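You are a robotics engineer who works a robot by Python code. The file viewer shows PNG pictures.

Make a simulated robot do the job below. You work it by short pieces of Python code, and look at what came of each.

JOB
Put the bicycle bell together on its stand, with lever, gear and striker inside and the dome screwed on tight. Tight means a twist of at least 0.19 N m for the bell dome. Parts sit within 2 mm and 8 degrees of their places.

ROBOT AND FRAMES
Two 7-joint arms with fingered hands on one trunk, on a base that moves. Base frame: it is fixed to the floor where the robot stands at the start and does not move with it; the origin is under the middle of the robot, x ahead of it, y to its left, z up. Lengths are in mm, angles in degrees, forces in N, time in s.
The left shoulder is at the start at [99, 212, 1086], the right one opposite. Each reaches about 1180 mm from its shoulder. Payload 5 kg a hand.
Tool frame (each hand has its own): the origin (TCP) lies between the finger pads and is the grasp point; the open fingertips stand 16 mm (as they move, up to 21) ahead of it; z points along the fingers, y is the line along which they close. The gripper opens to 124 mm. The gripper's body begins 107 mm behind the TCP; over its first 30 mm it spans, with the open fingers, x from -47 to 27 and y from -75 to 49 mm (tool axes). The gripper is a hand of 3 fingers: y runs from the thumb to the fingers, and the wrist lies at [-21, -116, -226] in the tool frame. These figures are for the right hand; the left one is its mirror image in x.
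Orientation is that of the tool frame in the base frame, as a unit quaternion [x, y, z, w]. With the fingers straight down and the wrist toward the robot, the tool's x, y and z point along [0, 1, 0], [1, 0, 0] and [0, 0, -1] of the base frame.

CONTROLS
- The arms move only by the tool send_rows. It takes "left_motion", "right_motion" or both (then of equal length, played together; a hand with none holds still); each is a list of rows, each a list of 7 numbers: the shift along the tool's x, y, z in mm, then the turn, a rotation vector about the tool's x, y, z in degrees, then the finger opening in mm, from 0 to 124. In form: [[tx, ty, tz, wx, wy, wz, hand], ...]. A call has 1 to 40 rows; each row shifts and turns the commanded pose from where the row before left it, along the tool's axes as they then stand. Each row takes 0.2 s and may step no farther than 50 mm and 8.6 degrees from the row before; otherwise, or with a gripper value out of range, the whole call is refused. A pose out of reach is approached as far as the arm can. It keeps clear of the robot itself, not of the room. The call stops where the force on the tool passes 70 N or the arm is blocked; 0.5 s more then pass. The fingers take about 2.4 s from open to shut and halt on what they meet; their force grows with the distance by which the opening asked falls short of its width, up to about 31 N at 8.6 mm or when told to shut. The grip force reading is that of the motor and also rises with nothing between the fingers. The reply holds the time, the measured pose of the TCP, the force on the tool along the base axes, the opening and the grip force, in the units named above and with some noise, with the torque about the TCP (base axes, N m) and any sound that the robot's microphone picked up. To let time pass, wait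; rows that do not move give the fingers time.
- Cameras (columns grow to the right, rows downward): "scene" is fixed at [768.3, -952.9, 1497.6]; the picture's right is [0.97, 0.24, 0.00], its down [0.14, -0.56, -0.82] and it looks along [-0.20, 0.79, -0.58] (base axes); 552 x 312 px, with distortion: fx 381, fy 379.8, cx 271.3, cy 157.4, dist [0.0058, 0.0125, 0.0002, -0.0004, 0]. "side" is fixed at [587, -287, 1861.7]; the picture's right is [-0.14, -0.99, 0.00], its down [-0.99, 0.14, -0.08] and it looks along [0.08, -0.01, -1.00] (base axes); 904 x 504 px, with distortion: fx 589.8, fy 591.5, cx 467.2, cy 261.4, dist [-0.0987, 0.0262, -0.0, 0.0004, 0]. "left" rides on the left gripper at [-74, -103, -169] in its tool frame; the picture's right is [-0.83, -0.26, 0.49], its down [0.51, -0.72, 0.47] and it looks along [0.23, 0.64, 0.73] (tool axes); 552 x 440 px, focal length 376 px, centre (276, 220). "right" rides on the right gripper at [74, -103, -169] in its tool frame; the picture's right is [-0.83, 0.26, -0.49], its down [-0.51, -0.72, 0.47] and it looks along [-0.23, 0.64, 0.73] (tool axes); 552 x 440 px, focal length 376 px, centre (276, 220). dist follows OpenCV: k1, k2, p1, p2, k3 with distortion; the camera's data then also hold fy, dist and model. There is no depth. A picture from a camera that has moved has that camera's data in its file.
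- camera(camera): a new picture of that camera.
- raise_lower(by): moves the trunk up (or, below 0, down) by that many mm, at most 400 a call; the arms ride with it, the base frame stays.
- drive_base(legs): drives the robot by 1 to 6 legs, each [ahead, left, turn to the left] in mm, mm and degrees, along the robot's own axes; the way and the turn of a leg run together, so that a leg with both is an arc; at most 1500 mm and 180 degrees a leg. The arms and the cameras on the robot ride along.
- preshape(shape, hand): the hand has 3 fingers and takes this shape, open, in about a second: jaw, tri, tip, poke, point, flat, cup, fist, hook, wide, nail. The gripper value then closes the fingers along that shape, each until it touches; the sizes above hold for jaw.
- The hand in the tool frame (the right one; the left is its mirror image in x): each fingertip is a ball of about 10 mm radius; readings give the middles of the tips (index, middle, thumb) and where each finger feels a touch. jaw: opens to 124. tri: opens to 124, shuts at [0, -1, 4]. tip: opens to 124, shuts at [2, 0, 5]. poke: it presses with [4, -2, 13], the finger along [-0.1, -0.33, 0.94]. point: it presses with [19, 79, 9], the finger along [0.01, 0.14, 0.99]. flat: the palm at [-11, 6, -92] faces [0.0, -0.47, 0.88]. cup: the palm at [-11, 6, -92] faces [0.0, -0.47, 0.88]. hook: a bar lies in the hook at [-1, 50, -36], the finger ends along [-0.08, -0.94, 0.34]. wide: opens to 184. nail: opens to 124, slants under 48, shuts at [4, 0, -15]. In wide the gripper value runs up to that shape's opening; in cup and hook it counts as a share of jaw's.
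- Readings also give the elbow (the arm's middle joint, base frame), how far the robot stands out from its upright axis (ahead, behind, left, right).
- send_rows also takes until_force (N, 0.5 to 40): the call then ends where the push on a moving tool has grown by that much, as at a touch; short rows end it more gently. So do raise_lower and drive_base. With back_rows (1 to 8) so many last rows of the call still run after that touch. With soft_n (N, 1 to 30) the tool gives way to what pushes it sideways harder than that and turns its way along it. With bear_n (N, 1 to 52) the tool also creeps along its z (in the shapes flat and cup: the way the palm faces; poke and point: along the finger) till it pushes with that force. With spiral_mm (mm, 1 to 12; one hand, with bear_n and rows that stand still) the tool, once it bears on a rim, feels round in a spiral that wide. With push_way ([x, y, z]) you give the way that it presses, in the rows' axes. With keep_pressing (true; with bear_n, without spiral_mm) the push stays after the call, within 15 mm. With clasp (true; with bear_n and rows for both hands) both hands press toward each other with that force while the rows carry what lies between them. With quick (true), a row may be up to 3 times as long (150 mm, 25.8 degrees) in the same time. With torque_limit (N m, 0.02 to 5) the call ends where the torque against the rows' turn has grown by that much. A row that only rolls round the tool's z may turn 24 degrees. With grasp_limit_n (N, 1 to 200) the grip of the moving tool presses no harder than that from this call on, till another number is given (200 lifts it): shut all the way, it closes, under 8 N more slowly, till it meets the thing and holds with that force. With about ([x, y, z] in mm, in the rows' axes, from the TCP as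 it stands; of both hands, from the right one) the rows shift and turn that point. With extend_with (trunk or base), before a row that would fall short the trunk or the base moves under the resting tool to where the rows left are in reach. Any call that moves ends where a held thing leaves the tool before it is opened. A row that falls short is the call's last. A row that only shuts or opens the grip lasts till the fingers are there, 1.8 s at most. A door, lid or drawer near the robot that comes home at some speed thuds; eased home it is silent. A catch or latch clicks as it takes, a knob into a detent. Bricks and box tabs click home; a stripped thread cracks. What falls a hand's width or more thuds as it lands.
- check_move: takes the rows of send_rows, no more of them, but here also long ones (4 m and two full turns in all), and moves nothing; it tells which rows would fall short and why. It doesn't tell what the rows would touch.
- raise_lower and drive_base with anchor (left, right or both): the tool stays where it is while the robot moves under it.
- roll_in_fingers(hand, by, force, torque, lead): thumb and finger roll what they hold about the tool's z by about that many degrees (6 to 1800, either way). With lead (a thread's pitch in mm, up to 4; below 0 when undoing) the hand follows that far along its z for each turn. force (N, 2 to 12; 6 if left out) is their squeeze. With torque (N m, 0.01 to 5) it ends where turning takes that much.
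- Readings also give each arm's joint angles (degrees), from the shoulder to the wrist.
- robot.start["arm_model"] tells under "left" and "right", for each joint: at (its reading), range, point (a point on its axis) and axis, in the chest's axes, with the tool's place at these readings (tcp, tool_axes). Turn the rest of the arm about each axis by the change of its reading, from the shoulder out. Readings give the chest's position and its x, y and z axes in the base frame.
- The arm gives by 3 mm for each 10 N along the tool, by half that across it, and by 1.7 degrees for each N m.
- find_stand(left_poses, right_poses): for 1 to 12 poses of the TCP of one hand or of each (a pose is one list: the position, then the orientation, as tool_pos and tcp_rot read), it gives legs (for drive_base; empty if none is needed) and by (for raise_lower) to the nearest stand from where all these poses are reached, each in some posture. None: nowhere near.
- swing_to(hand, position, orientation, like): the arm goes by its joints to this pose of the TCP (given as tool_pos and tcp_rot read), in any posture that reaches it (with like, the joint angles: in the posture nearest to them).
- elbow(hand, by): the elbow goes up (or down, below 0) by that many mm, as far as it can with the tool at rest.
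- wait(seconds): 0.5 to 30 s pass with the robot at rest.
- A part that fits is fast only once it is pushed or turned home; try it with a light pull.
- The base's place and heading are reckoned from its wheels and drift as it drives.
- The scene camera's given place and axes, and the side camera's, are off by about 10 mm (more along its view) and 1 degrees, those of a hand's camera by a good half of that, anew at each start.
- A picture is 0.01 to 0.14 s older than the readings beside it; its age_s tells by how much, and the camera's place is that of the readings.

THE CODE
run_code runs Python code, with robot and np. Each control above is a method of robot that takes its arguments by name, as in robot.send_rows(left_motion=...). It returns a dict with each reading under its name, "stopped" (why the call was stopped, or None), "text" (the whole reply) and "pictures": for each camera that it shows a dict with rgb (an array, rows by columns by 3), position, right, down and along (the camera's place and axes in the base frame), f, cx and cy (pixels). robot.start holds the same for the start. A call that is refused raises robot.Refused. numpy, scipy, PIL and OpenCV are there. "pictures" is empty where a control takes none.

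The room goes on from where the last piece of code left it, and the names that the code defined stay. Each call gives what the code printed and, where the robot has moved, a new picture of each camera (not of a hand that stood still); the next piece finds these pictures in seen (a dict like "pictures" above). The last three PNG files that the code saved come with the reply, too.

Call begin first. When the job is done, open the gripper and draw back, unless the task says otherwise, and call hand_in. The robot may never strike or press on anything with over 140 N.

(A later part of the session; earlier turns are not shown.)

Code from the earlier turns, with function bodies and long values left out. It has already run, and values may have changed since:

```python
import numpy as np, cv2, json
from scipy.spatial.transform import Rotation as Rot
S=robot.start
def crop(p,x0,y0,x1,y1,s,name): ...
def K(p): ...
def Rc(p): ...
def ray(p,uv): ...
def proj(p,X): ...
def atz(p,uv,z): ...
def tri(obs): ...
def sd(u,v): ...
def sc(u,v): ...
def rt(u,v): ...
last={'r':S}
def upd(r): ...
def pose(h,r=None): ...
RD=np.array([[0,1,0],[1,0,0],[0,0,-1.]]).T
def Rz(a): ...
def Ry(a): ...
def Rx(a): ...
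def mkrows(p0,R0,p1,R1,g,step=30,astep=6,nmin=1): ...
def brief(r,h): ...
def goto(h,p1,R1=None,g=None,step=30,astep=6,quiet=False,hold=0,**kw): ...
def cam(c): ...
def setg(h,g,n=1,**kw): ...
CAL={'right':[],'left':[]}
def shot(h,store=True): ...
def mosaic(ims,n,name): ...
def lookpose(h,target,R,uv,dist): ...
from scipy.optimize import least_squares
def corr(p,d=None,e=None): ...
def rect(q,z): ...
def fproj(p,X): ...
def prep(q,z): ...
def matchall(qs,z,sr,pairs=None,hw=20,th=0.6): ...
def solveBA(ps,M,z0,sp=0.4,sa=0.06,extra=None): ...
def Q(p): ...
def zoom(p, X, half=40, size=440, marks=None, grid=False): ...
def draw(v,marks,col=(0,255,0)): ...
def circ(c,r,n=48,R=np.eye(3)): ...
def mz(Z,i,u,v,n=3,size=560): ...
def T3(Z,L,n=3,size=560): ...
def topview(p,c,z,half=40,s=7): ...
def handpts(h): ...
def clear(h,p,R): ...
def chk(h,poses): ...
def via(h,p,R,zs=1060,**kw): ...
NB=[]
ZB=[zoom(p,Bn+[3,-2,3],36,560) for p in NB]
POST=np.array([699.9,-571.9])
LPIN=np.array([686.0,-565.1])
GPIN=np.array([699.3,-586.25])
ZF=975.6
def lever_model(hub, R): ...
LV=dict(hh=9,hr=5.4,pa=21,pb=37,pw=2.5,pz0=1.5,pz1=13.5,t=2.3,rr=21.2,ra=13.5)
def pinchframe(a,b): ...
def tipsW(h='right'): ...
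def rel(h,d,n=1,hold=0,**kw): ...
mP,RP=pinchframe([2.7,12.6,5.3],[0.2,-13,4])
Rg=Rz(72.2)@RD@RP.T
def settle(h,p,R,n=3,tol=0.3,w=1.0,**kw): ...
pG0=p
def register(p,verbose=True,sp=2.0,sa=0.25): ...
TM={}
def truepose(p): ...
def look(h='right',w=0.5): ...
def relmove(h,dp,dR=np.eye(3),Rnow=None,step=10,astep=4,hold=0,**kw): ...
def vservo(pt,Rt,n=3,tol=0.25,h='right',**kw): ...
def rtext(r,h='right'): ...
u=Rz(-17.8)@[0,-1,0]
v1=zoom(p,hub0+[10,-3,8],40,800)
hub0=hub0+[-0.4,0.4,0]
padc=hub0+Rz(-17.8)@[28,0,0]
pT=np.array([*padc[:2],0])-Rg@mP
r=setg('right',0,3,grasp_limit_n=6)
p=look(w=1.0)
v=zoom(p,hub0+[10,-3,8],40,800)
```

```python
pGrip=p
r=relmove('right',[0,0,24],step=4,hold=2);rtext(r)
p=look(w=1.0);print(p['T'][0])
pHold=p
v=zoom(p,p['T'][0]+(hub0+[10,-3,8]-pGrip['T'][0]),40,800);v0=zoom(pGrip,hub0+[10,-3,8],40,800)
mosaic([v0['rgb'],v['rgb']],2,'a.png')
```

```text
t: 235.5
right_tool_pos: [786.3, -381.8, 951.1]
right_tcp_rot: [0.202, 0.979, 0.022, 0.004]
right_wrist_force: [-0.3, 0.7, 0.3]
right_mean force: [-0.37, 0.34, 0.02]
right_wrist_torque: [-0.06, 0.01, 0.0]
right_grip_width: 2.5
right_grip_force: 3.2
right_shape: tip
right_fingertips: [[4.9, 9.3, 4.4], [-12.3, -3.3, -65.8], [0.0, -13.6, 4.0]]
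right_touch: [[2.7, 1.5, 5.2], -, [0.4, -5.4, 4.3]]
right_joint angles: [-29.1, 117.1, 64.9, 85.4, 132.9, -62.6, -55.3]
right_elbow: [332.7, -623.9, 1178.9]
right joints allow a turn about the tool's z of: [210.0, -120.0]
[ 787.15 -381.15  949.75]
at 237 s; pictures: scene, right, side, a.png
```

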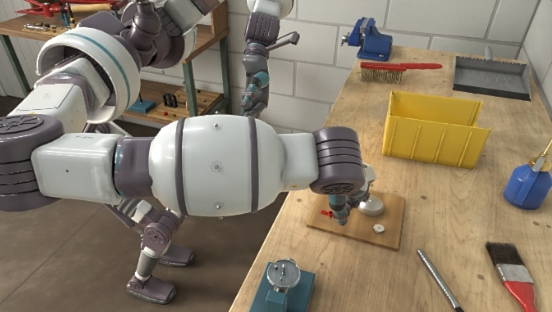

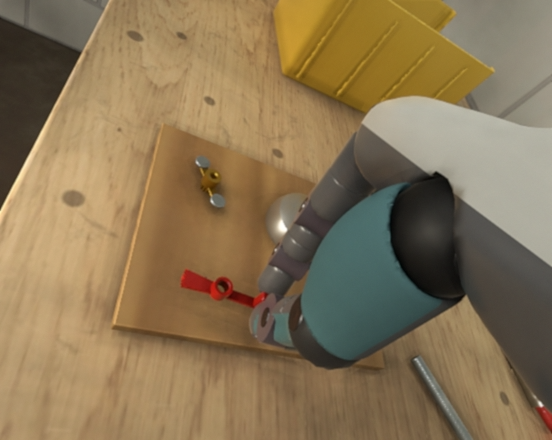

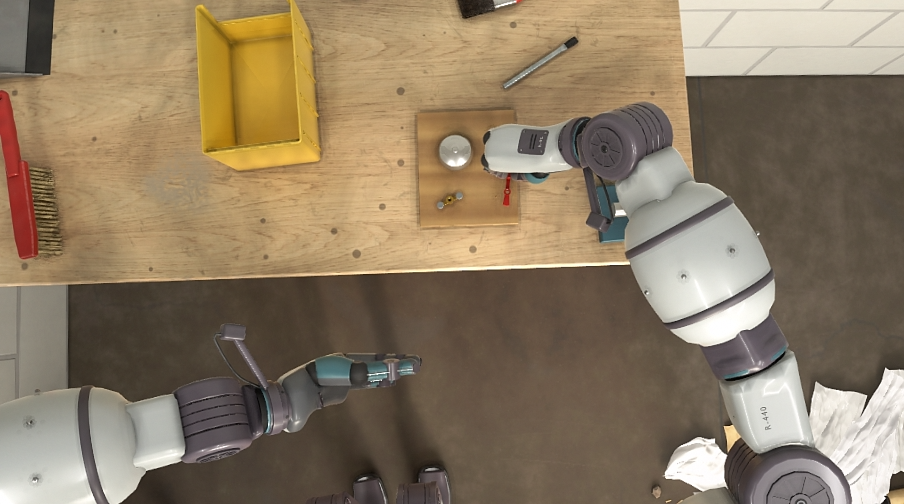

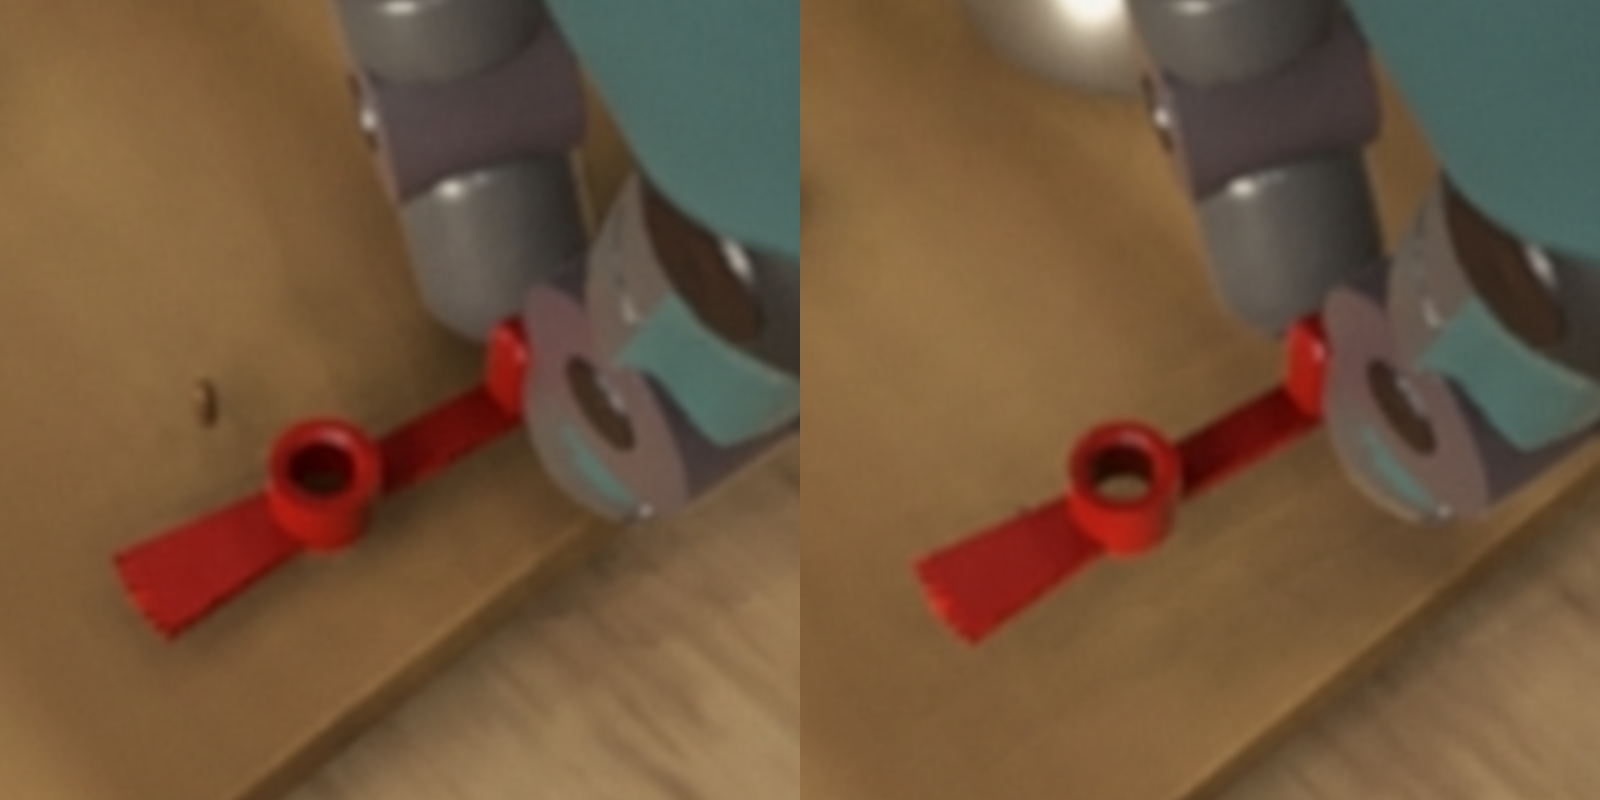

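```python
r=relmove('right',[0,0,-10],step=4)
r=setg('right',0,5,grasp_limit_n=10);rtext(r)
p=look(w=1.5);pHold=p;rtext(last['r'])
def lever_parts():
    a,b,w,z0,z1=LV['pa'],LV['pb'],LV['pw'],LV['pz0'],LV['pz1'];t=LV['t'];t0=LV.get('t0',0.5);rr=LV['rr'];al=np.radians(LV['ra'])
    box=lambda x0,x1,y,z0,z1:np.array([[x,yy,z] for x in(x0,x1) for yy in(-y,y) for z in(z0,z1)],float)
    rack=np.array([[x,y,z] for z in(t0,t) for x,y in [(-3,2.35),(-3,-2.35)]+[(-rr*np.cos(s),rr*np.sin(s)) for s in np.linspace(al,-al,7)]])
    return [np.vstack([circ([0,0,0],LV['hr'],24),circ([0,0,LV['hh']],LV['hr'],24)]),box(0,30,2.5,t0,t),np.vstack([box(a,b,w,z0,z1-.7),box(a+.7,b-.7,w-.7,z0,z1)]),rack]
def sil(v,parts,o,R,blur):
    n=v['rgb'].shape[0];im=np.zeros((n,n),np.uint8)
    for P in parts:
        uv=fproj(v,o+P@R.T);hull=cv2.convexHull(np.round(uv*16).astype(np.int32))
        cv2.fillConvexPoly(im,hull,255,cv2.LINE_AA,4)
    return cv2.GaussianBlur(im.astype(np.float32)/255,(0,0),blur)
def redness(im):
    f=im.astype(np.float32)+8
    x=(f[...,0]-f[...,1])/(f[...,0]+f[...,1])
    return np.clip((x-0.2)/(0.55-0.2),0,1)
def fit_lever(views,o,R,masks=None,prior=(3,3,3,8,8,8),free=(1,1,1,1,1,1),parts=None,feat=redness,blur=3.5):
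    parts=parts or lever_parts()
    tg=[feat(v['raw']) for v in views];free=np.array(free,bool)
    def un(x):
        y=np.zeros(6);y[free]=x;return o+R@y[:3],R@Rot.from_rotvec(y[3:],degrees=True).as_matrix()
    def f(x):
        oo,RR=un(x);rs=[]
        for k,v in enumerate(views):
            d=(sil(v,parts,oo,RR,blur)-tg[k])
            if masks is not None and masks[k] is not None:d=d*masks[k]
            rs.append(d[::3,::3].ravel()*0.7)
        return np.concatenate(rs+[x/np.array(prior,float)[free]])
    st=np.array([.15,.15,.15,.6,.4,.4])[free];x=np.zeros(free.sum())
    for it in range(14):
        r0=f(x);J=np.stack([(f(x+np.eye(len(x))[i]*st[i])-f(x-np.eye(len(x))[i]*st[i]))/(2*st[i]) for i in range(len(x))],1)
        dx=-np.linalg.solve(J.T@J,J.T@r0);x=x+dx
        if abs(dx/st).max()<0.1:break
    oo,RR=un(x);print('fit',x,'cost %.1f'%(f(x)**2).sum(),'sd',np.sqrt(np.diag(np.linalg.inv(J.T@J))))
    return oo,RR
def lmask(v,o,R,xmax=17):
    m=1-sil(v,[np.array([[x,y,z] for x in(xmax+3,45) for y in(-6,6) for z in(-2,18)],float)],o,R,1)
    m*=1-sil(v,[np.vstack([circ([0,0,LV['hh']],3.3,16)])],o,R,1)
    return m
# reference: lever on the tray, several views
hubA=np.array([759.1,-372.3,909.0])
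vs=[zoom(q,hubA+[8,-2,4],36,432) for q in [CAL['right'][i] for i in (13,14,10,8)]+[CAL['left'][1],CAL['left'][2]]]
oA,RA=fit_lever(vs,hubA,Rz(-17.8),[1-sil(v,[circ([0,0,LV['hh']],3.3,16)],hubA,Rz(-17.8),1) for v in vs]);print(oA,Rot.from_matrix(RA).as_euler('ZYX',degrees=True))
for v in vs: draw(v,lever_model(oA,RA))
v=zoom(pGrip,hub0+[5,-3,6],36,432);oG,RG=fit_lever([v],oA+[-.6,-2,0],RA,[lmask(v,oA+[-.6,-2,0],RA)],free=(1,1,0,0,0,1));draw(v,lever_model(oG,RG));vs.append(v)
tp,tR=pGrip['T'];oT,RT=tR.T@(oG-tp),tR.T@RG;print('in tool',oT)
tp,tR=pHold['T'];v=zoom(pHold,tp+tR@oT+[5,-3,6],36,432);oH,RH=fit_lever([v],tp+tR@oT,tR@RT,[lmask(v,tp+tR@oT,tR@RT)],prior=(.5,.5,.5,3,3,3));draw(v,lever_model(oH,RH));vs.append(v)
print(oH,Rot.from_matrix(RH).as_euler('ZYX',degrees=True))
mosaic([v['rgb'] for v in vs],4,'a.png')
```

```text
t: 238.5
right_tool_pos: [787.6, -382.1, 940.8]
right_tcp_rot: [0.201, 0.979, 0.023, 0.004]
right_wrist_force: [0.3, 0.7, 0.2]
right_mean force: [-0.27, 0.12, 0.32]
right_wrist_torque: [0.04, 0.0, 0.05]
right_grip_width: 0.0
right_grip_force: 4.4
right_shape: tip
right_fingertips: [[2.6, 8.9, 6.6], [-13.5, -3.3, -67.8], [0.9, -13.1, 3.5]]
right_touch: [[1.9, 1.5, 4.6], -, [1.2, -3.5, 4.6]]
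right_joint angles: [-29.8, 117.1, 64.7, 85.4, 132.9, -61.9, -55.8]
right_elbow: [331.8, -624.8, 1171.8]
right joints allow a turn about the tool's z of: [210.0, -120.0]
t: 240.0
right_tool_pos: [787.7, -382.0, 940.7]
right_tcp_rot: [0.201, 0.979, 0.023, 0.004]
right_wrist_force: [0.2, 0.2, -0.2]
right_mean force: [0.16, -0.23, -0.26]
right_wrist_torque: [0.04, 0.0, 0.0]
right_grip_width: 0.0
right_grip_force: 4.1
right_shape: tip
right_fingertips: [[2.6, 8.9, 6.6], [-13.5, -3.3, -67.8], [0.9, -13.1, 3.5]]
right_touch: [[1.7, 2.4, 5.3], -, [1.5, -4.9, 5.5]]
right_joint angles: [-29.8, 117.1, 64.7, 85.4, 132.9, -61.9, -55.8]
right_elbow: [331.8, -624.8, 1171.8]
fit [-0.33 -0.19  0.68 -3.06  0.87 -0.4 ] cost 216.2 sd [0.09 0.07 0.09 0.85 0.29 0.18]
[ 758.73 -372.38  909.68] [-18.23   0.86  -3.06]
fit [-0.27 -0.6   3.85] cost 19.1 sd [0.23 0.15 0.69]
in tool [29.66 -6.04 15.86]
fit [-0.1  -0.   -0.24  2.35  1.1   0.41] cost 20.9 sd [0.29 0.29 0.41 2.43 2.22 1.42]
[ 758.7  -374.39  924.23] [-13.95   2.21  -0.61]
at 240 s; pictures: scene, right, side, a.png
```

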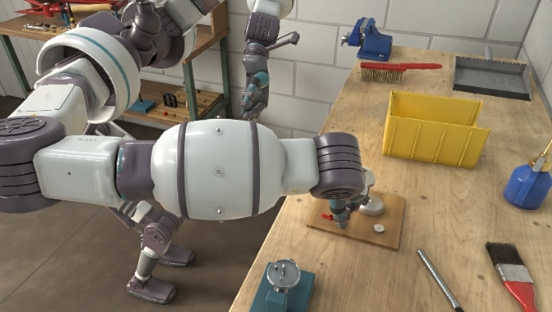

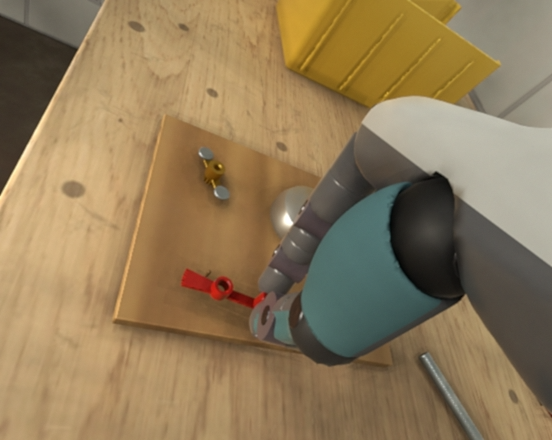

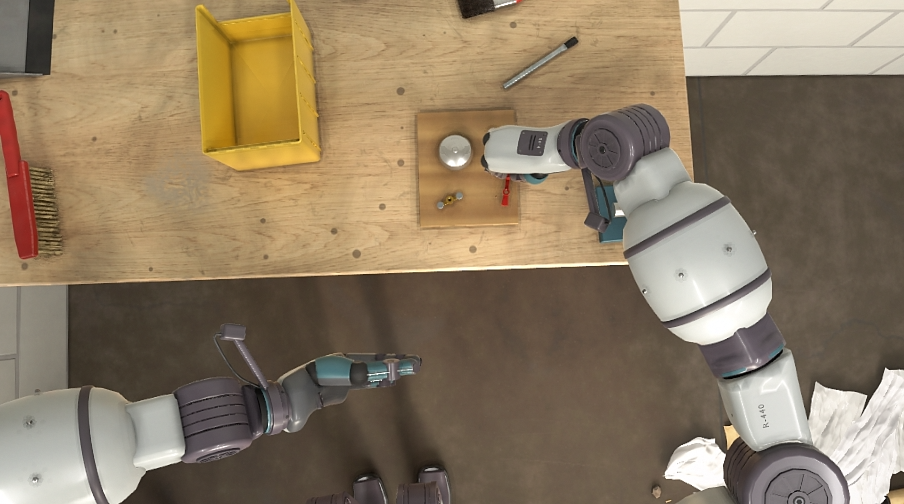

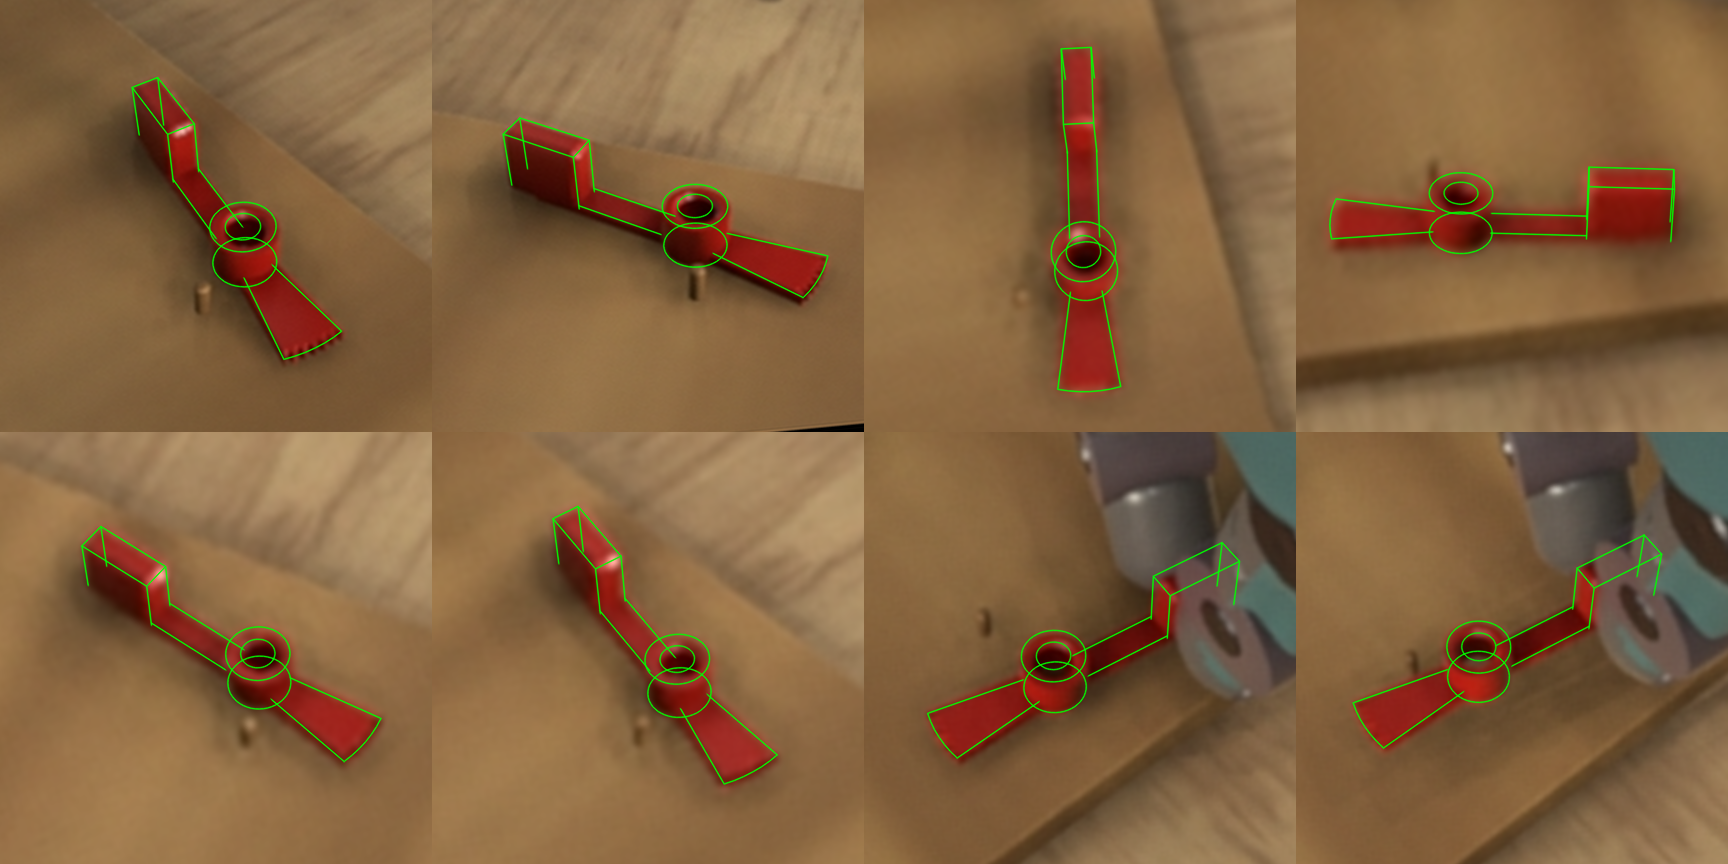

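```python
v=zoom(pGrip,hub0+[5,-3,6],36,432);o0=np.array([758.3,-374.8,909.1]);oG,RG=fit_lever([v],o0,Rz(-14.5),[lmask(v,o0,Rz(-14.5))],free=(1,1,0,0,0,1))
tp,tR=pGrip['T'];oT,RT=tR.T@(oG-tp),tR.T@RG;print(oG,'in tool',oT)
def inhand(p,oT,RT,prior=(.4,.4,.4,2,3,3)):
    tp,tR=p['T'];v=zoom(p,tp+tR@oT+tR@RT@[3,0,5],36,432);o,R=fit_lever([v],tp+tR@oT,tR@RT,[lmask(v,tp+tR@oT,tR@RT)],prior=prior)
    return tR.T@(o-tp),tR.T@R
print(inhand(pGrip,oT,RT)[0])
oT2,RT2=inhand(pHold,oT,RT);print(oT2)
def tool_for(o,R,oT,RT):
    tR=R@RT.T;return np.array(o)-tR@oT,tR
pI,RI=tool_for([*LPIN,ZF+25],Rz(124.5),oT2,RT2);print(pI,np.degrees(np.arctan2(RI[1,1],RI[0,1])))
p0,R0=pose('right');up=np.array([p0[0],p0[1],1040.])
for sgn,tot in((-1,-221.5),(1,138.5)):
    seq=[(up,R0)]+[(up+(pI+[0,0,25]-up)*min(1,s*1.5),Rz(tot*s)@R0) for s in(.25,.5,.75)]+[(pI+[0,0,25],RI),(pI-[0,0,26],RI)]
    print(chk('right',seq))
```

```text
fit [-0.35  0.23 -0.31] cost 14.7 sd [0.23 0.14 0.68]
[ 758.01 -374.49  909.1 ] in tool [29.5  -5.6  16.49]
fit [-0.04  0.07 -0.05  1.24  0.71  0.29] cost 14.0 sd [0.25 0.22 0.35 1.81 2.25 1.34]
[29.56 -5.54 16.55]
fit [-0.05 -0.09 -0.18  0.87  0.47 -0.14] cost 16.9 sd [0.25 0.22 0.35 1.8  2.23 1.33]
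[29.54 -5.7  16.67]
[ 668.39 -541.02 1017.72] -153.785674502291
every row is in reach
right fingertips at the last pose, as now bent (base frame): [[660.0, -546.0, 985.0], [666.0, -526.0, 1059.0], [678.0, -534.0, 986.0]]
right hand would fall short: row 8, 9, 10 (row 8: joint 6, 7 at its end (1 is at the shoulder); short by 1.0 mm and 12.0 degrees; another posture of the arm reaches the last pose; with extend_with the robot looks for a place from which the rows are in reach)
right fingertips at the last pose, as now bent (base frame): [[660.0, -546.0, 985.0], [666.0, -526.0, 1059.0], [678.0, -534.0, 986.0]]
at 240 s; pictures: scene, side
```

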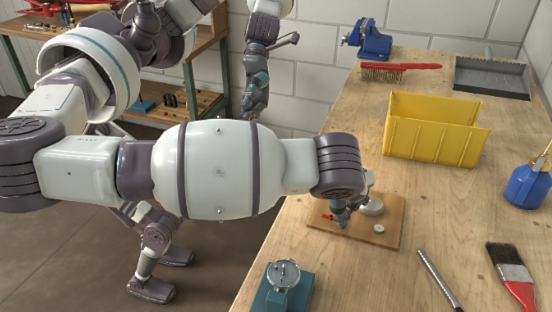

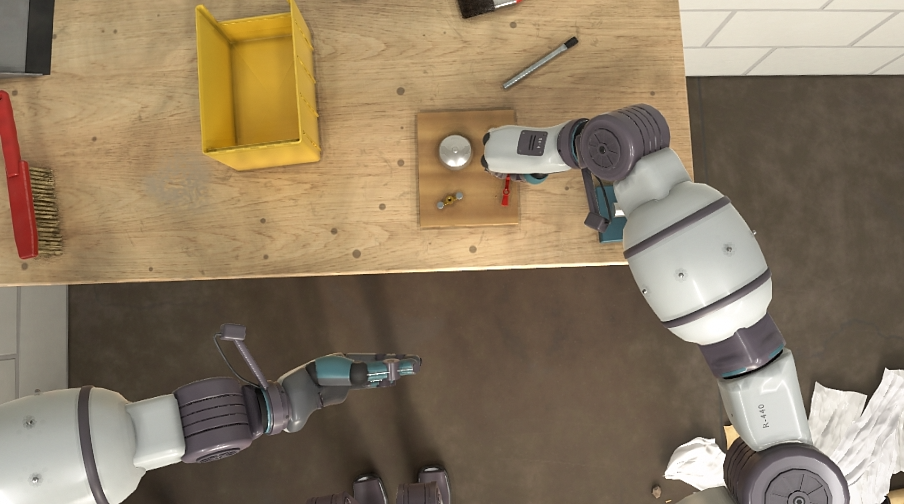

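```python
r=relmove('right',[0,0,100],step=12);brief(r,'right')
mid=np.array([720,-480,1042.])
for s,pp in ((.25,(up+mid)/2),(.5,mid),(.75,mid),(1,pI+[5,5,22])):
    r=goto('right',pp,Rz(-221.5*s)@R0 if s<1 else RI,step=15,astep=5)
    print(r['right_joint angles'],r.get('right_touch'))
    if r['stopped']:break
p=look(w=1.0);pH1=p;print(p['T'][0],p['E'])
oT3,RT3=inhand(p,oT2,RT2);print(oT3)
def base_model():
    L=[circ([*POST,979],27),circ([*POST,1000.3],2.25),circ([*POST,977.2],3.1),circ([*LPIN,983.3],2.5),circ([*LPIN,ZF],2.5),np.array([[*GPIN,ZF],[*GPIN,984.6]]),np.array([[*POST,977],[*POST,1000.6]])]
    L+=[np.array([[681.6,-551.4,979],[681.6,-551.4,ZF]]),np.array([[675.85,-558.6,979],[675.85,-558.6,ZF]])]
    return L
v=zoom(p,[690,-560,990],50,900);tp,tR=p['T'];draw(v,lever_model(tp+tR@oT3,tR@RT3));draw(v,base_model(),(255,255,0));mosaic([v['rgb']],1,'a.png')
```

```text
right t 242.3 pos [ 786.2 -382.6 1040. ] z [ 0.02  0.04 -1.  ] yaw 66.8 F [-1.4, -0.3, -0.3] T [-0.02, 0.01, -0.02] w 0.0 gf 4.0 stop None
right t 245.2 pos [ 754.9 -428.9 1041. ] z [ 0.05  0.01 -1.  ] yaw 11.1 F [0.1, 0.4, -0.8] T [-0.01, -0.01, 0.0] w 1.2 gf 4.7 stop None
[-5.3, 108.5, 52.5, 104.4, 92.7, -57.8, 20.8] [[2.1, 2.0, 5.0], None, [0.5, -3.7, 3.8]]
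right t 248.1 pos [ 721.6 -481.  1040.2] z [ 0.03 -0.03 -1.  ] yaw -43.9 F [-0.1, -0.1, -0.5] T [0.0, -0.03, -0.01] w 1.8 gf 4.4 stop None
[-1.6, 111.9, 48.8, 111.4, 70.0, -85.5, 81.8] [[1.8, 0.6, 4.7], None, [1.6, -3.8, 4.1]]
right t 251.0 pos [ 717.6 -480.5 1044.8] z [-0.01 -0.04 -1.  ] yaw -99.1 F [-0.1, 0.3, -0.4] T [0.0, -0.01, 0.01] w 1.8 gf 4.2 stop None
[-1.5, 132.3, 37.0, 98.0, 91.3, -104.1, 129.5] [[1.9, 1.1, 4.9], None, [1.0, -3.9, 4.0]]
right t 253.8 pos [ 675.2 -533.3 1039. ] z [-0.04 -0.01 -1.  ] yaw -153.7 F [0.3, 0.3, -0.3] T [0.02, 0.01, -0.01] w 0.3 gf 4.6 stop None
[-1.0, 139.3, 21.0, 81.7, 122.7, -111.3, 163.7] [[1.9, 1.3, 5.2], None, [-0.1, -4.3, 5.6]]
register: too few 3
[ 674.66 -533.07 1037.53] [0. 0. 0. 0. 0. 0.]
fit [ 0.43 -0.53 -0.48  0.15  2.92  2.02] cost 331.0 sd [0.26 0.22 0.35 1.8  2.23 1.31]
[29.04 -6.18 17.13]
at 255 s; pictures: scene, right, side, a.png
```

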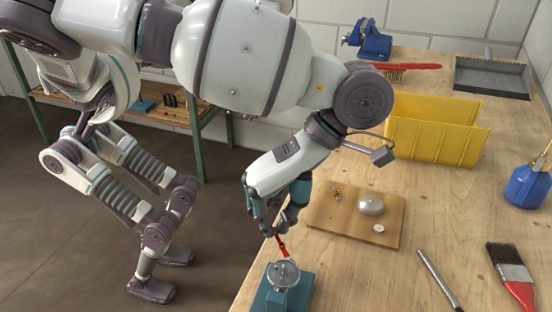

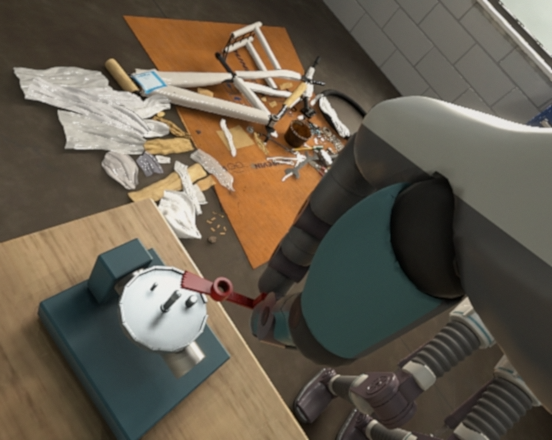

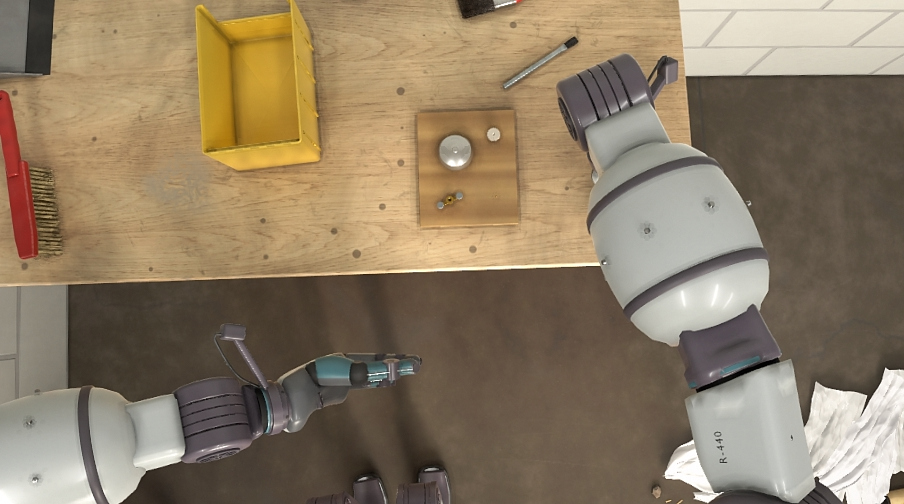

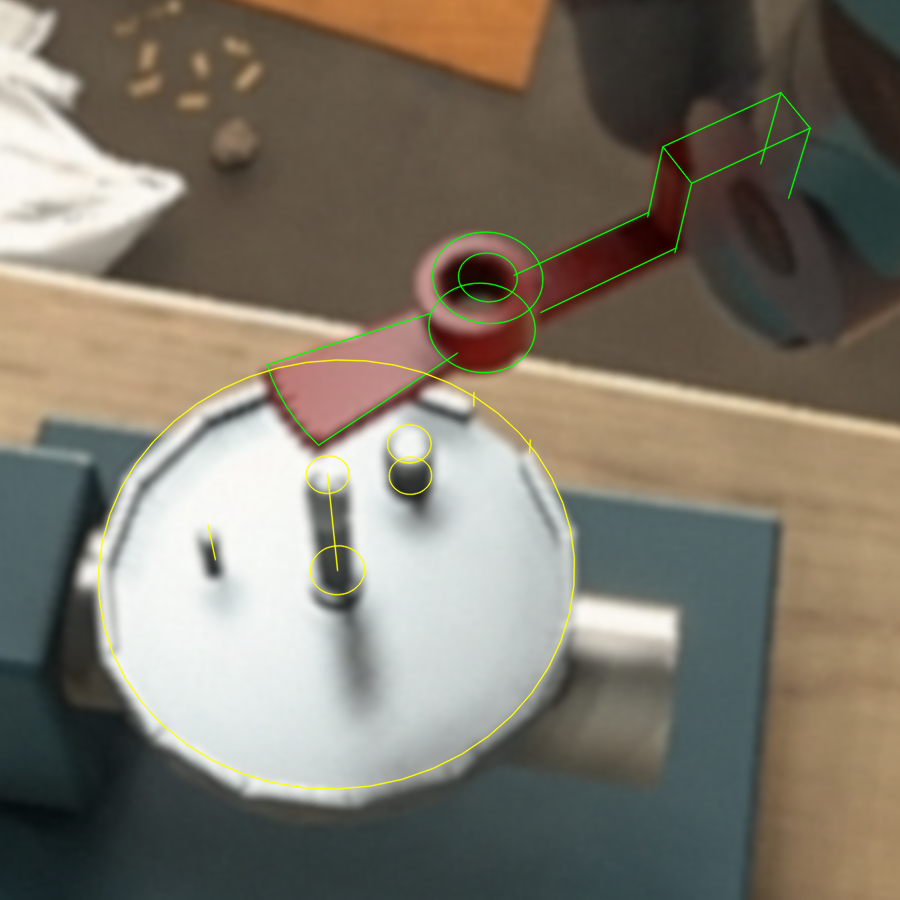

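```python
RF=Rz(17)@Ry(-45)@RD
pF=lookpose('left',[688,-565,990],RF,(465,220),215);print(pF,clear('left',pF,RF),pF+RF@[21,-116,-226],pF+RF@TM['left'][0],last['r']['right_elbow'])
seq=[([540,-220,1080],Rz(-40)@Ry(-50)@RD),([570,-300,1060],RF),(pF+[-20,30,15],RF),(pF,RF)]
print(chk('left',seq))
```

```text
[ 647.74 -464.96 1008.39] (69.1, 5, 3) [ 410.34 -515.58 1086.17] [ 491.58 -589.   1048.48] [349.3, -515.2, 1362.4]
left hand would fall short: row 9, 10 (row 9: joint 2, 6 at its end (1 is at the shoulder); short by 103.0 mm and 0.0 degrees; no clear posture reaches the last pose from here; it does with the base -71.0 mm ahead and -71.0 to the left; it does with the tool turned by [-20.0, -6.0, -21.0] degrees about the base axes; with extend_with the robot looks for a place from which the rows are in reach)
left fingertips at the last pose, as now bent (base frame): [[660.0, -465.0, 1015.0], [601.0, -467.0, 1045.0], [638.0, -468.0, 994.0]]
at 255 s; pictures: scene, side
```

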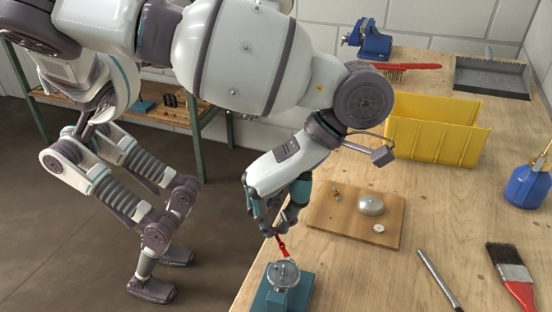

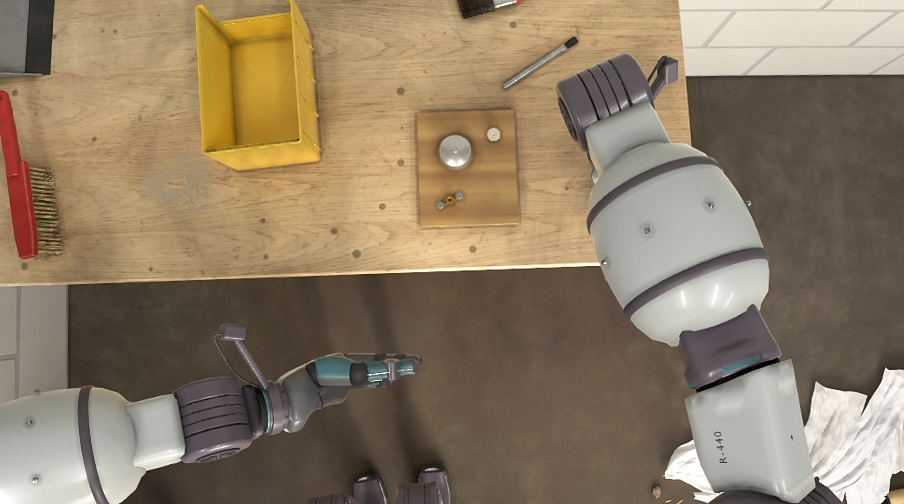

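```python
AM=S['arm_model']
def fk(h,q,r=None):
    r=r or last['r'];m=AM[h];R=np.eye(3);t=np.zeros(3);pts=[]
    for i in range(7):
        a=np.array(m['axis'][i]);c=np.array(m['point'][i]);pts.append(R@c+t)
        Ri=Rot.from_rotvec(a/np.linalg.norm(a)*(q[i]-m['at'][i]),degrees=True).as_matrix()
        t=t+R@(c-Ri@c);R=R@Ri
    C=np.array(r['chest axes']).T;c0=np.array(r['chest position'])
    return c0+C@(R@np.array(m['tcp'])+t),C@R@np.array(m['tool_axes']).T,c0+np.array(pts)@C.T
def ik(h,p,R,q0,marg=4):
    rg=np.array(AM[h]['range']);lo,hi=rg[:,0]+marg,rg[:,1]-marg
    def f(q):
        pp,RR,_=fk(h,q);return np.concatenate([pp-p,Rot.from_matrix(RR@R.T).as_rotvec(degrees=True)*3,(q-q0)*0.005])
    s=least_squares(f,np.clip(q0,lo+.1,hi-.1),bounds=(lo,hi),max_nfev=40);return s.x,np.linalg.norm(s.fun[:6])
print(fk('left',last['r']['left_joint angles'])[0],pose('left')[0])
q0=np.array([138.9,-0.3,-85.7,99.3,43.1,-64.7,51.8])
def viewpose(target,az,el,dist,roll,uv,h='left'):
    m,Rm=TM[h];d=Rm@np.array([(uv[0]-276)/375.6,(uv[1]-220)/375.6,1]);d/=np.linalg.norm(d)
    w=-np.array([np.cos(np.radians(az))*np.cos(np.radians(el)),np.sin(np.radians(az))*np.cos(np.radians(el)),np.sin(np.radians(el))])
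    def fr(a,b):
        b=b-a*(a@b);b/=np.linalg.norm(b);return np.array([a,b,np.cross(a,b)]).T
    side=np.cross([0,0,1.],w)   # to the left of the line of sight
    side=Rot.from_rotvec(w*roll,degrees=True).apply(side)
    R=fr(w,side)@fr(d,np.array([1.,0,0])*(1 if h=='left' else -1)).T
    return np.array(target)-w*dist-R@m,R
for az in(165,175):
  for dist in(200,250):
    for roll in(-40,-15,10,35):
      for uv in((480,250),(470,100)):
        p,R=viewpose([688,-565,990],az,18,dist,roll,uv);q,e=ik('left',p,R,q0)
        if e<8: print(az,dist,roll,uv,p,'err %.1f'%e,q.round(0),clear('left',p,R),fk('left',q)[2][[3,5]].round(0).tolist())
```

```text
[ 520.71 -199.42 1058.84] [ 522.5 -198.4 1059.4]
165 200 -40 (480, 250) [ 677.61 -461.18  960.41] err 6.4 [ 117.  -19.  -90.   88.    4. -106.  126.] (35.5, 5, 3) [[534.0, 21.0, 1021.0], [440.0, -411.0, 1035.0]]
165 200 -40 (470, 100) [ 638.26 -469.85  905.8 ] err 4.4 [ 121.  -19.  -90.   88.   28. -102.  132.] (-11.0, 0, 1) [[537.0, 21.0, 1050.0], [443.0, -411.0, 1058.0]]
165 200 -15 (480, 250) [ 692.99 -457.46 1003.16] err 0.8 [ 123.  -19.  -90.   87.    3. -103.  102.] (61.4, 6, 1) [[538.0, 21.0, 1064.0], [451.0, -413.0, 1068.0]]
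165 200 -15 (470, 100) [ 660.4  -438.58  946.7 ] err 4.0 [ 127.  -19.  -90.   87.   28. -105.  108.] (24.9, 0, 1) [[539.0, 21.0, 1092.0], [453.0, -413.0, 1091.0]]
165 200 10 (480, 250) [ 702.96 -472.7  1044.95] err 3.7 [129. -19. -90.  86.   5. -94.  79.] (74.3, 6, 1) [[538.0, 21.0, 1106.0], [462.0, -415.0, 1103.0]]
165 250 -40 (470, 100) [ 592.33 -457.54  921.25] err 4.7 [ 124.  -19.  -90.   94.   31. -107.  136.] (12.1, 0, 0) [[538.0, 21.0, 1067.0], [397.0, -399.0, 1074.0]]
165 250 -15 (480, 250) [ 647.05 -445.15 1018.61] err 0.6 [ 125.  -19.  -90.   93.    6. -109.  103.] (89.5, 6, 1) [[539.0, 21.0, 1082.0], [405.0, -401.0, 1084.0]]
165 250 -15 (470, 100) [ 614.47 -426.28  962.16] err 3.6 [ 130.  -19.  -90.   93.   32. -110.  112.] (42.8, 0, 1) [[538.0, 21.0, 1115.0], [407.0, -402.0, 1107.0]]
165 250 10 (480, 250) [ 657.03 -460.39 1060.4 ] err 2.6 [ 132.  -19.  -90.   92.    8. -100.   81.] (98.0, 7, 1) [[537.0, 21.0, 1130.0], [416.0, -405.0, 1119.0]]
at 255 s; pictures: none, as the robot has not moved
```

```python
pF,RF=viewpose([688,-565,990],165,17,225,-15,(480,250));print(pF)
seq=[([560,-220,1080],Rz(-40)@Ry(-50)@RD),([640,-320,1050],RF),(pF,RF)]
t=chk('left',seq);print(t)
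if t.startswith('every'):
    for k,(pp,RR) in enumerate(seq):
        r=goto('left',pp,RR,step=20,**({'until_force':6} if k==2 else {}));print(r['left_elbow'],r['left_joint angles'])
        if r['stopped']:break
    pl=look('left',1.0);pr=look('right')
    tp,tR=pr['T'];vs=[]
    for p in(pl,pr):
        v=zoom(p,[690,-560,1000],45,800);draw(v,lever_model(tp+tR@oT2,tR@RT2));draw(v,base_model(),(255,255,0));vs.append(v)
    mosaic([v['rgb'] for v in vs],2,'a.png')
```

```text
[ 669.67 -451.22 1010.07]
every row is in reach
left fingertips at the last pose, as now bent (base frame): [[682.0, -454.0, 1017.0], [624.0, -431.0, 1042.0], [660.0, -455.0, 995.0]]
left t 260.8 pos [ 558.8 -220.1 1080. ] z [ 0.58 -0.49 -0.64] yaw -40.1 F [-0.4, 1.1, -0.2] T [-0.01, 0.02, 0.03] w 8.7 gf 0.0 stop None
[517.8, 354.2, 1273.3] [151.1, 21.6, -102.6, 139.6, 10.7, -72.9, 109.2]
left t 262.6 pos [ 641.7 -320.4 1048.9] z [ 0.73 -0.16 -0.66] yaw 10.6 F [0.2, -0.3, -0.6] T [0.0, 0.01, -0.02] w 8.7 gf 0.0 stop None
[560.8, 126.2, 1189.2] [138.0, -5.9, -95.9, 112.0, 19.2, -111.8, 115.8]
left t 268.5 pos [ 669.5 -450.4 1010.1] z [ 0.73 -0.17 -0.66] yaw 10.2 F [-0.6, -0.7, -0.7] T [0.03, 0.02, 0.01] w 8.7 gf 0.1 stop None
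[540.3, 22.0, 1098.6] [126.1, -19.0, -93.3, 90.3, 6.9, -105.4, 106.7]
register: too few 3
at 270 s; pictures: scene, left, side, a.png
```

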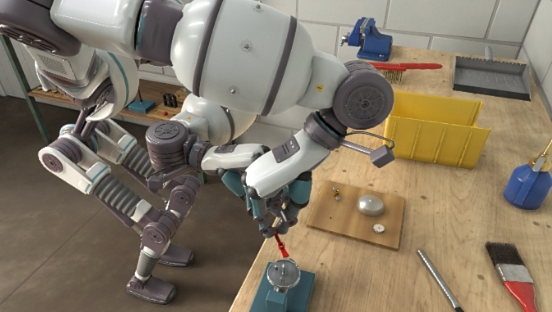

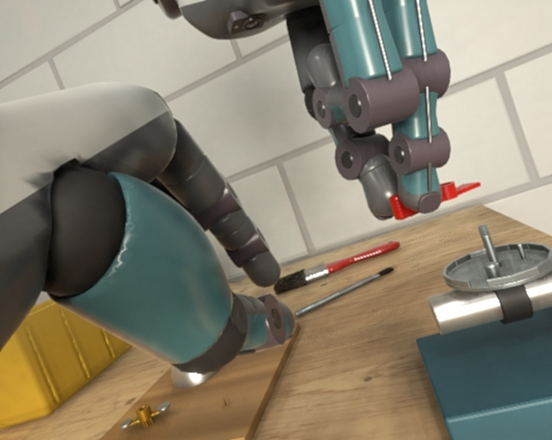

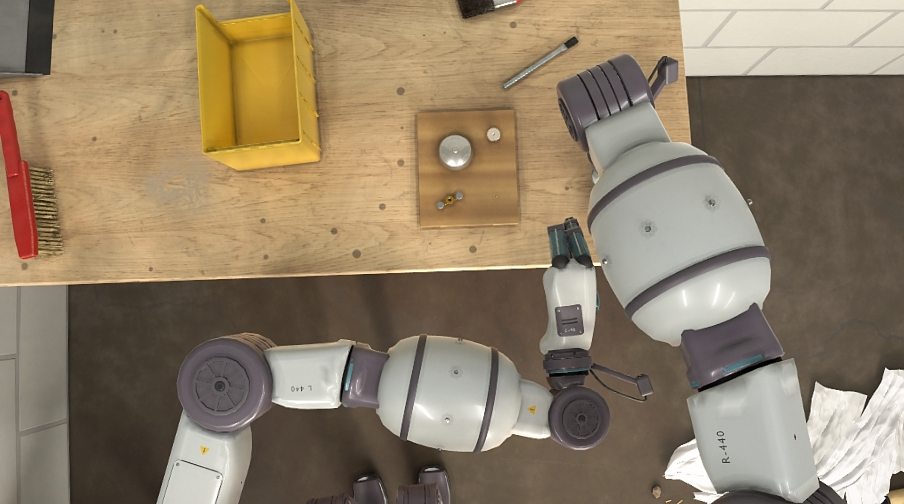

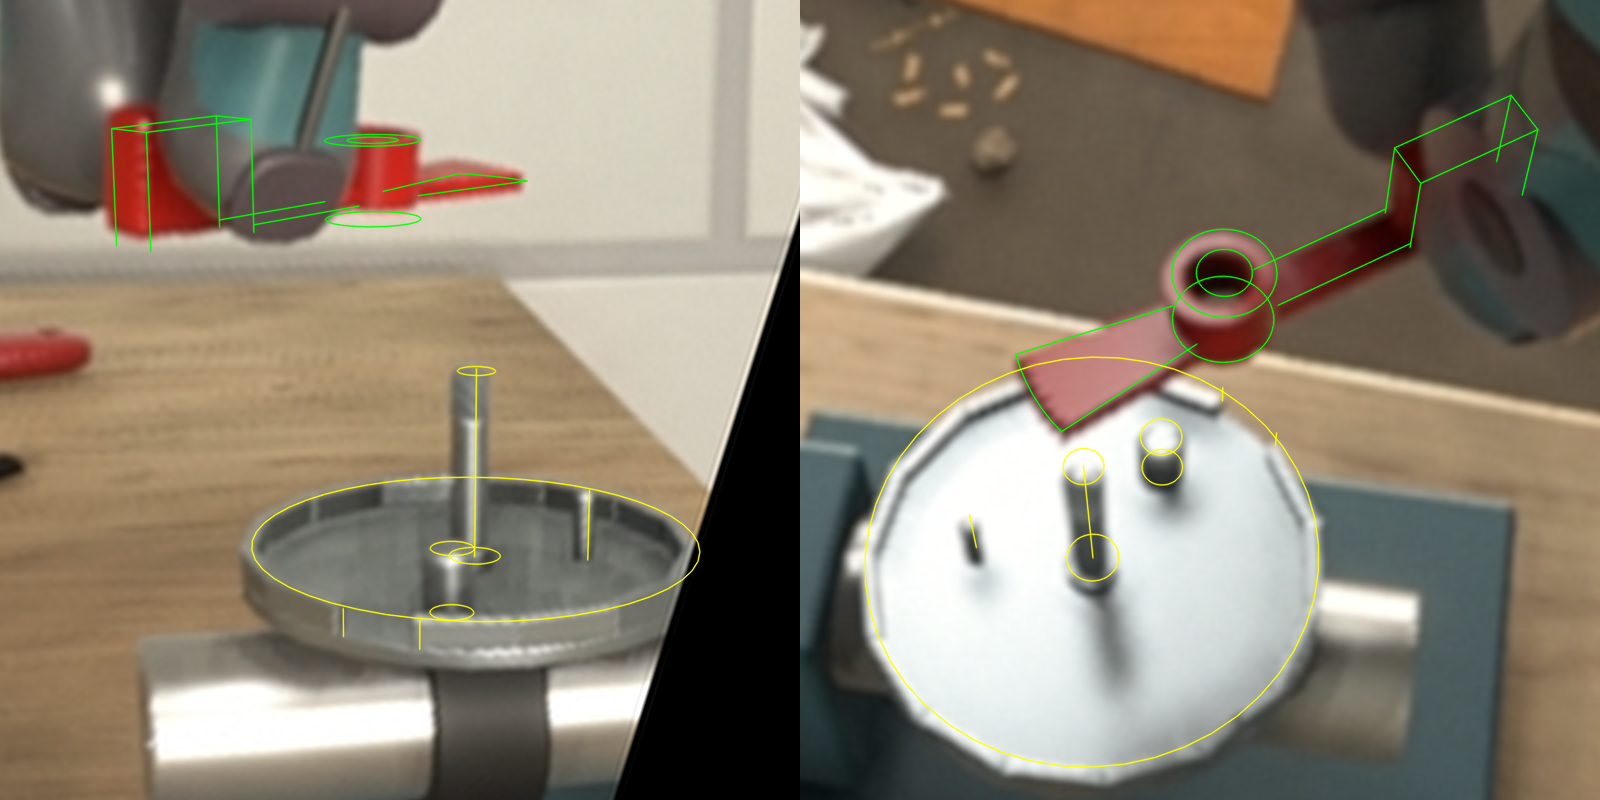

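```python
def reclick(Z,P,L,n=3,size=560):
    obs=[]
    for u,v in L:
        i=int(u//size)+n*int(v//size);zv=Z[i];o,d=ray(zv,(u%size,v%size))
        raw=fproj(zv['q0'],o+d*100)[0];obs.append((Q(P[i]),raw))
    X,e=tri(obs);return X,np.round(e,2)
# ZB was made with the first calibration and no per-picture correction
D0=np.array([1.98,3.29,-0.41,0.70,0.25,0.25])
for v,p in zip(ZB,NB): v['q0']=corr(p,d=D0)
print(max(np.linalg.norm(v['q0']['position']-v['position']) for v in ZB))
for nm,L in [('post top',[(317,207),(859,218),(1440,161),(310,719),(849,708),(1436,780)]),('post foot',[(314,305),(860,328),(1437,313),(308,856),(849,849),(1437,838)]),('lpin',[(260,372),(738,305),(1384,342),(352,905),(942,870),(1416,935)]),('gpin',[(428,280),(914,383),(1549,271),(389,769),(886,747),(1542,794)]),('gfoot',[(424,316),(918,418),(1545,327),(387,820),(885,795)]),('nL',[(152,418),(1273,385),(293,1003),(943,984)]),('nR',[(206,460),(1326,427),(369,1003),(1003,950)])]:
    print(nm,reclick(ZB,NB,L))
print(pl['E'])
```

```text
0.004177188981039292
post top (array([ 700.05, -571.37, 1000.53]), array([0.62, 0.49, 0.45, 0.06, 0.38, 0.33]))
post foot (array([ 699.95, -571.64,  977.12]), array([0.22, 0.07, 0.14, 0.37, 0.32, 0.48]))
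lpin (array([ 686.03, -564.79,  983.36]), array([0.06, 0.31, 0.22, 0.29, 0.35, 0.48]))
gpin (array([ 699.38, -585.92,  984.43]), array([0.13, 0.02, 0.19, 0.32, 0.39, 0.2 ]))
gfoot (array([ 699.62, -586.13,  975.31]), array([0.18, 0.56, 0.28, 0.35, 0.21]))
nL (array([ 681.98, -551.16,  978.82]), array([0.32, 0.64, 0.49, 0.91]))
nR (array([ 676.17, -558.27,  978.22]), array([0.05, 0.29, 0.34, 0.03]))
[-0.14  0.17  1.19  0.04 -0.01  0.04]
at 270 s; pictures: none, as the robot has not moved
```

```python
POST=np.array([700.0,-571.55]);LPIN=np.array([686.05,-564.8]);GPIN=np.array([699.45,-586.0]);ZF=975.3
def base_model():
    L=[circ([*POST,978.8],27),circ([*POST,1000.2],2.25),circ([*POST,977.1],3.1),circ([*LPIN,983.2],2.5),circ([*LPIN,ZF],2.5),np.array([[*GPIN,ZF],[*GPIN,984.5]]),np.array([[*POST,977],[*POST,1000.5]])]
    L+=[np.array([[681.98,-551.16,978.8],[681.98,-551.16,ZF]]),np.array([[676.17,-558.27,978.8],[676.17,-558.27,ZF]])]
    return L
oL,RL=oT2.copy(),RT2@Ry(-1.5)
side=Rz(124)@[0,1,0]
print(side)
pI,RI=tool_for(np.array([*LPIN,1005])+side*2,Rz(124),oL,RL)
tp,tR=pr['T']
r=relmove('right',pI-tp,RI@tR.T,tR,step=5);brief(r,'right')
r=relmove('right',[0,0,-15],step=2,until_force=2.5);brief(r,'right')
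def look2(w=1.0,c=[688,-562,987],half=30,size=840,model=None):
    pr=shot('right',False) if w<=0.5 else (upd(robot.wait(seconds=w-.5)),shot('right',False))[1]
    pr['T']=truepose(pr)
    pl=shot('left',False);pl['T']=truepose(pl)
    return pr,pl,zoom(pr,c,half,size),zoom(pl,c,half,size)
pr,pl,vr,vl=look2()
tp,tR=pr['T'];print(tp+tR@oL,Rot.from_matrix(tR@RL).as_euler('ZYX',degrees=True))
for v in(vr,vl): draw(v,lever_model(tp+tR@oL,tR@RL));draw(v,base_model(),(255,255,0))
mosaic([vl['rgb'],vr['rgb'],vl['raw'],vr['raw']],2,'a.png')
```

```text
[-0.83 -0.56  0.  ]
right t 271.2 pos [ 666.3 -542.1 1025. ] z [-0.01 -0.02 -1.  ] yaw -154.7 F [1.1, 0.5, 0.3] T [0.02, -0.03, 0.01] w 0.3 gf 5.1 stop None
right t 273.1 pos [ 666.6 -542.2 1008. ] z [-0.01 -0.03 -1.  ] yaw -154.8 F [-0.7, 0.3, -0.9] T [-0.02, 0.02, 0.02] w 0.3 gf 4.4 stop None
[ 685.29 -566.93  992.23] [123.54   0.06  -0.21]
at 275 s; pictures: scene, right, side, a.png
```

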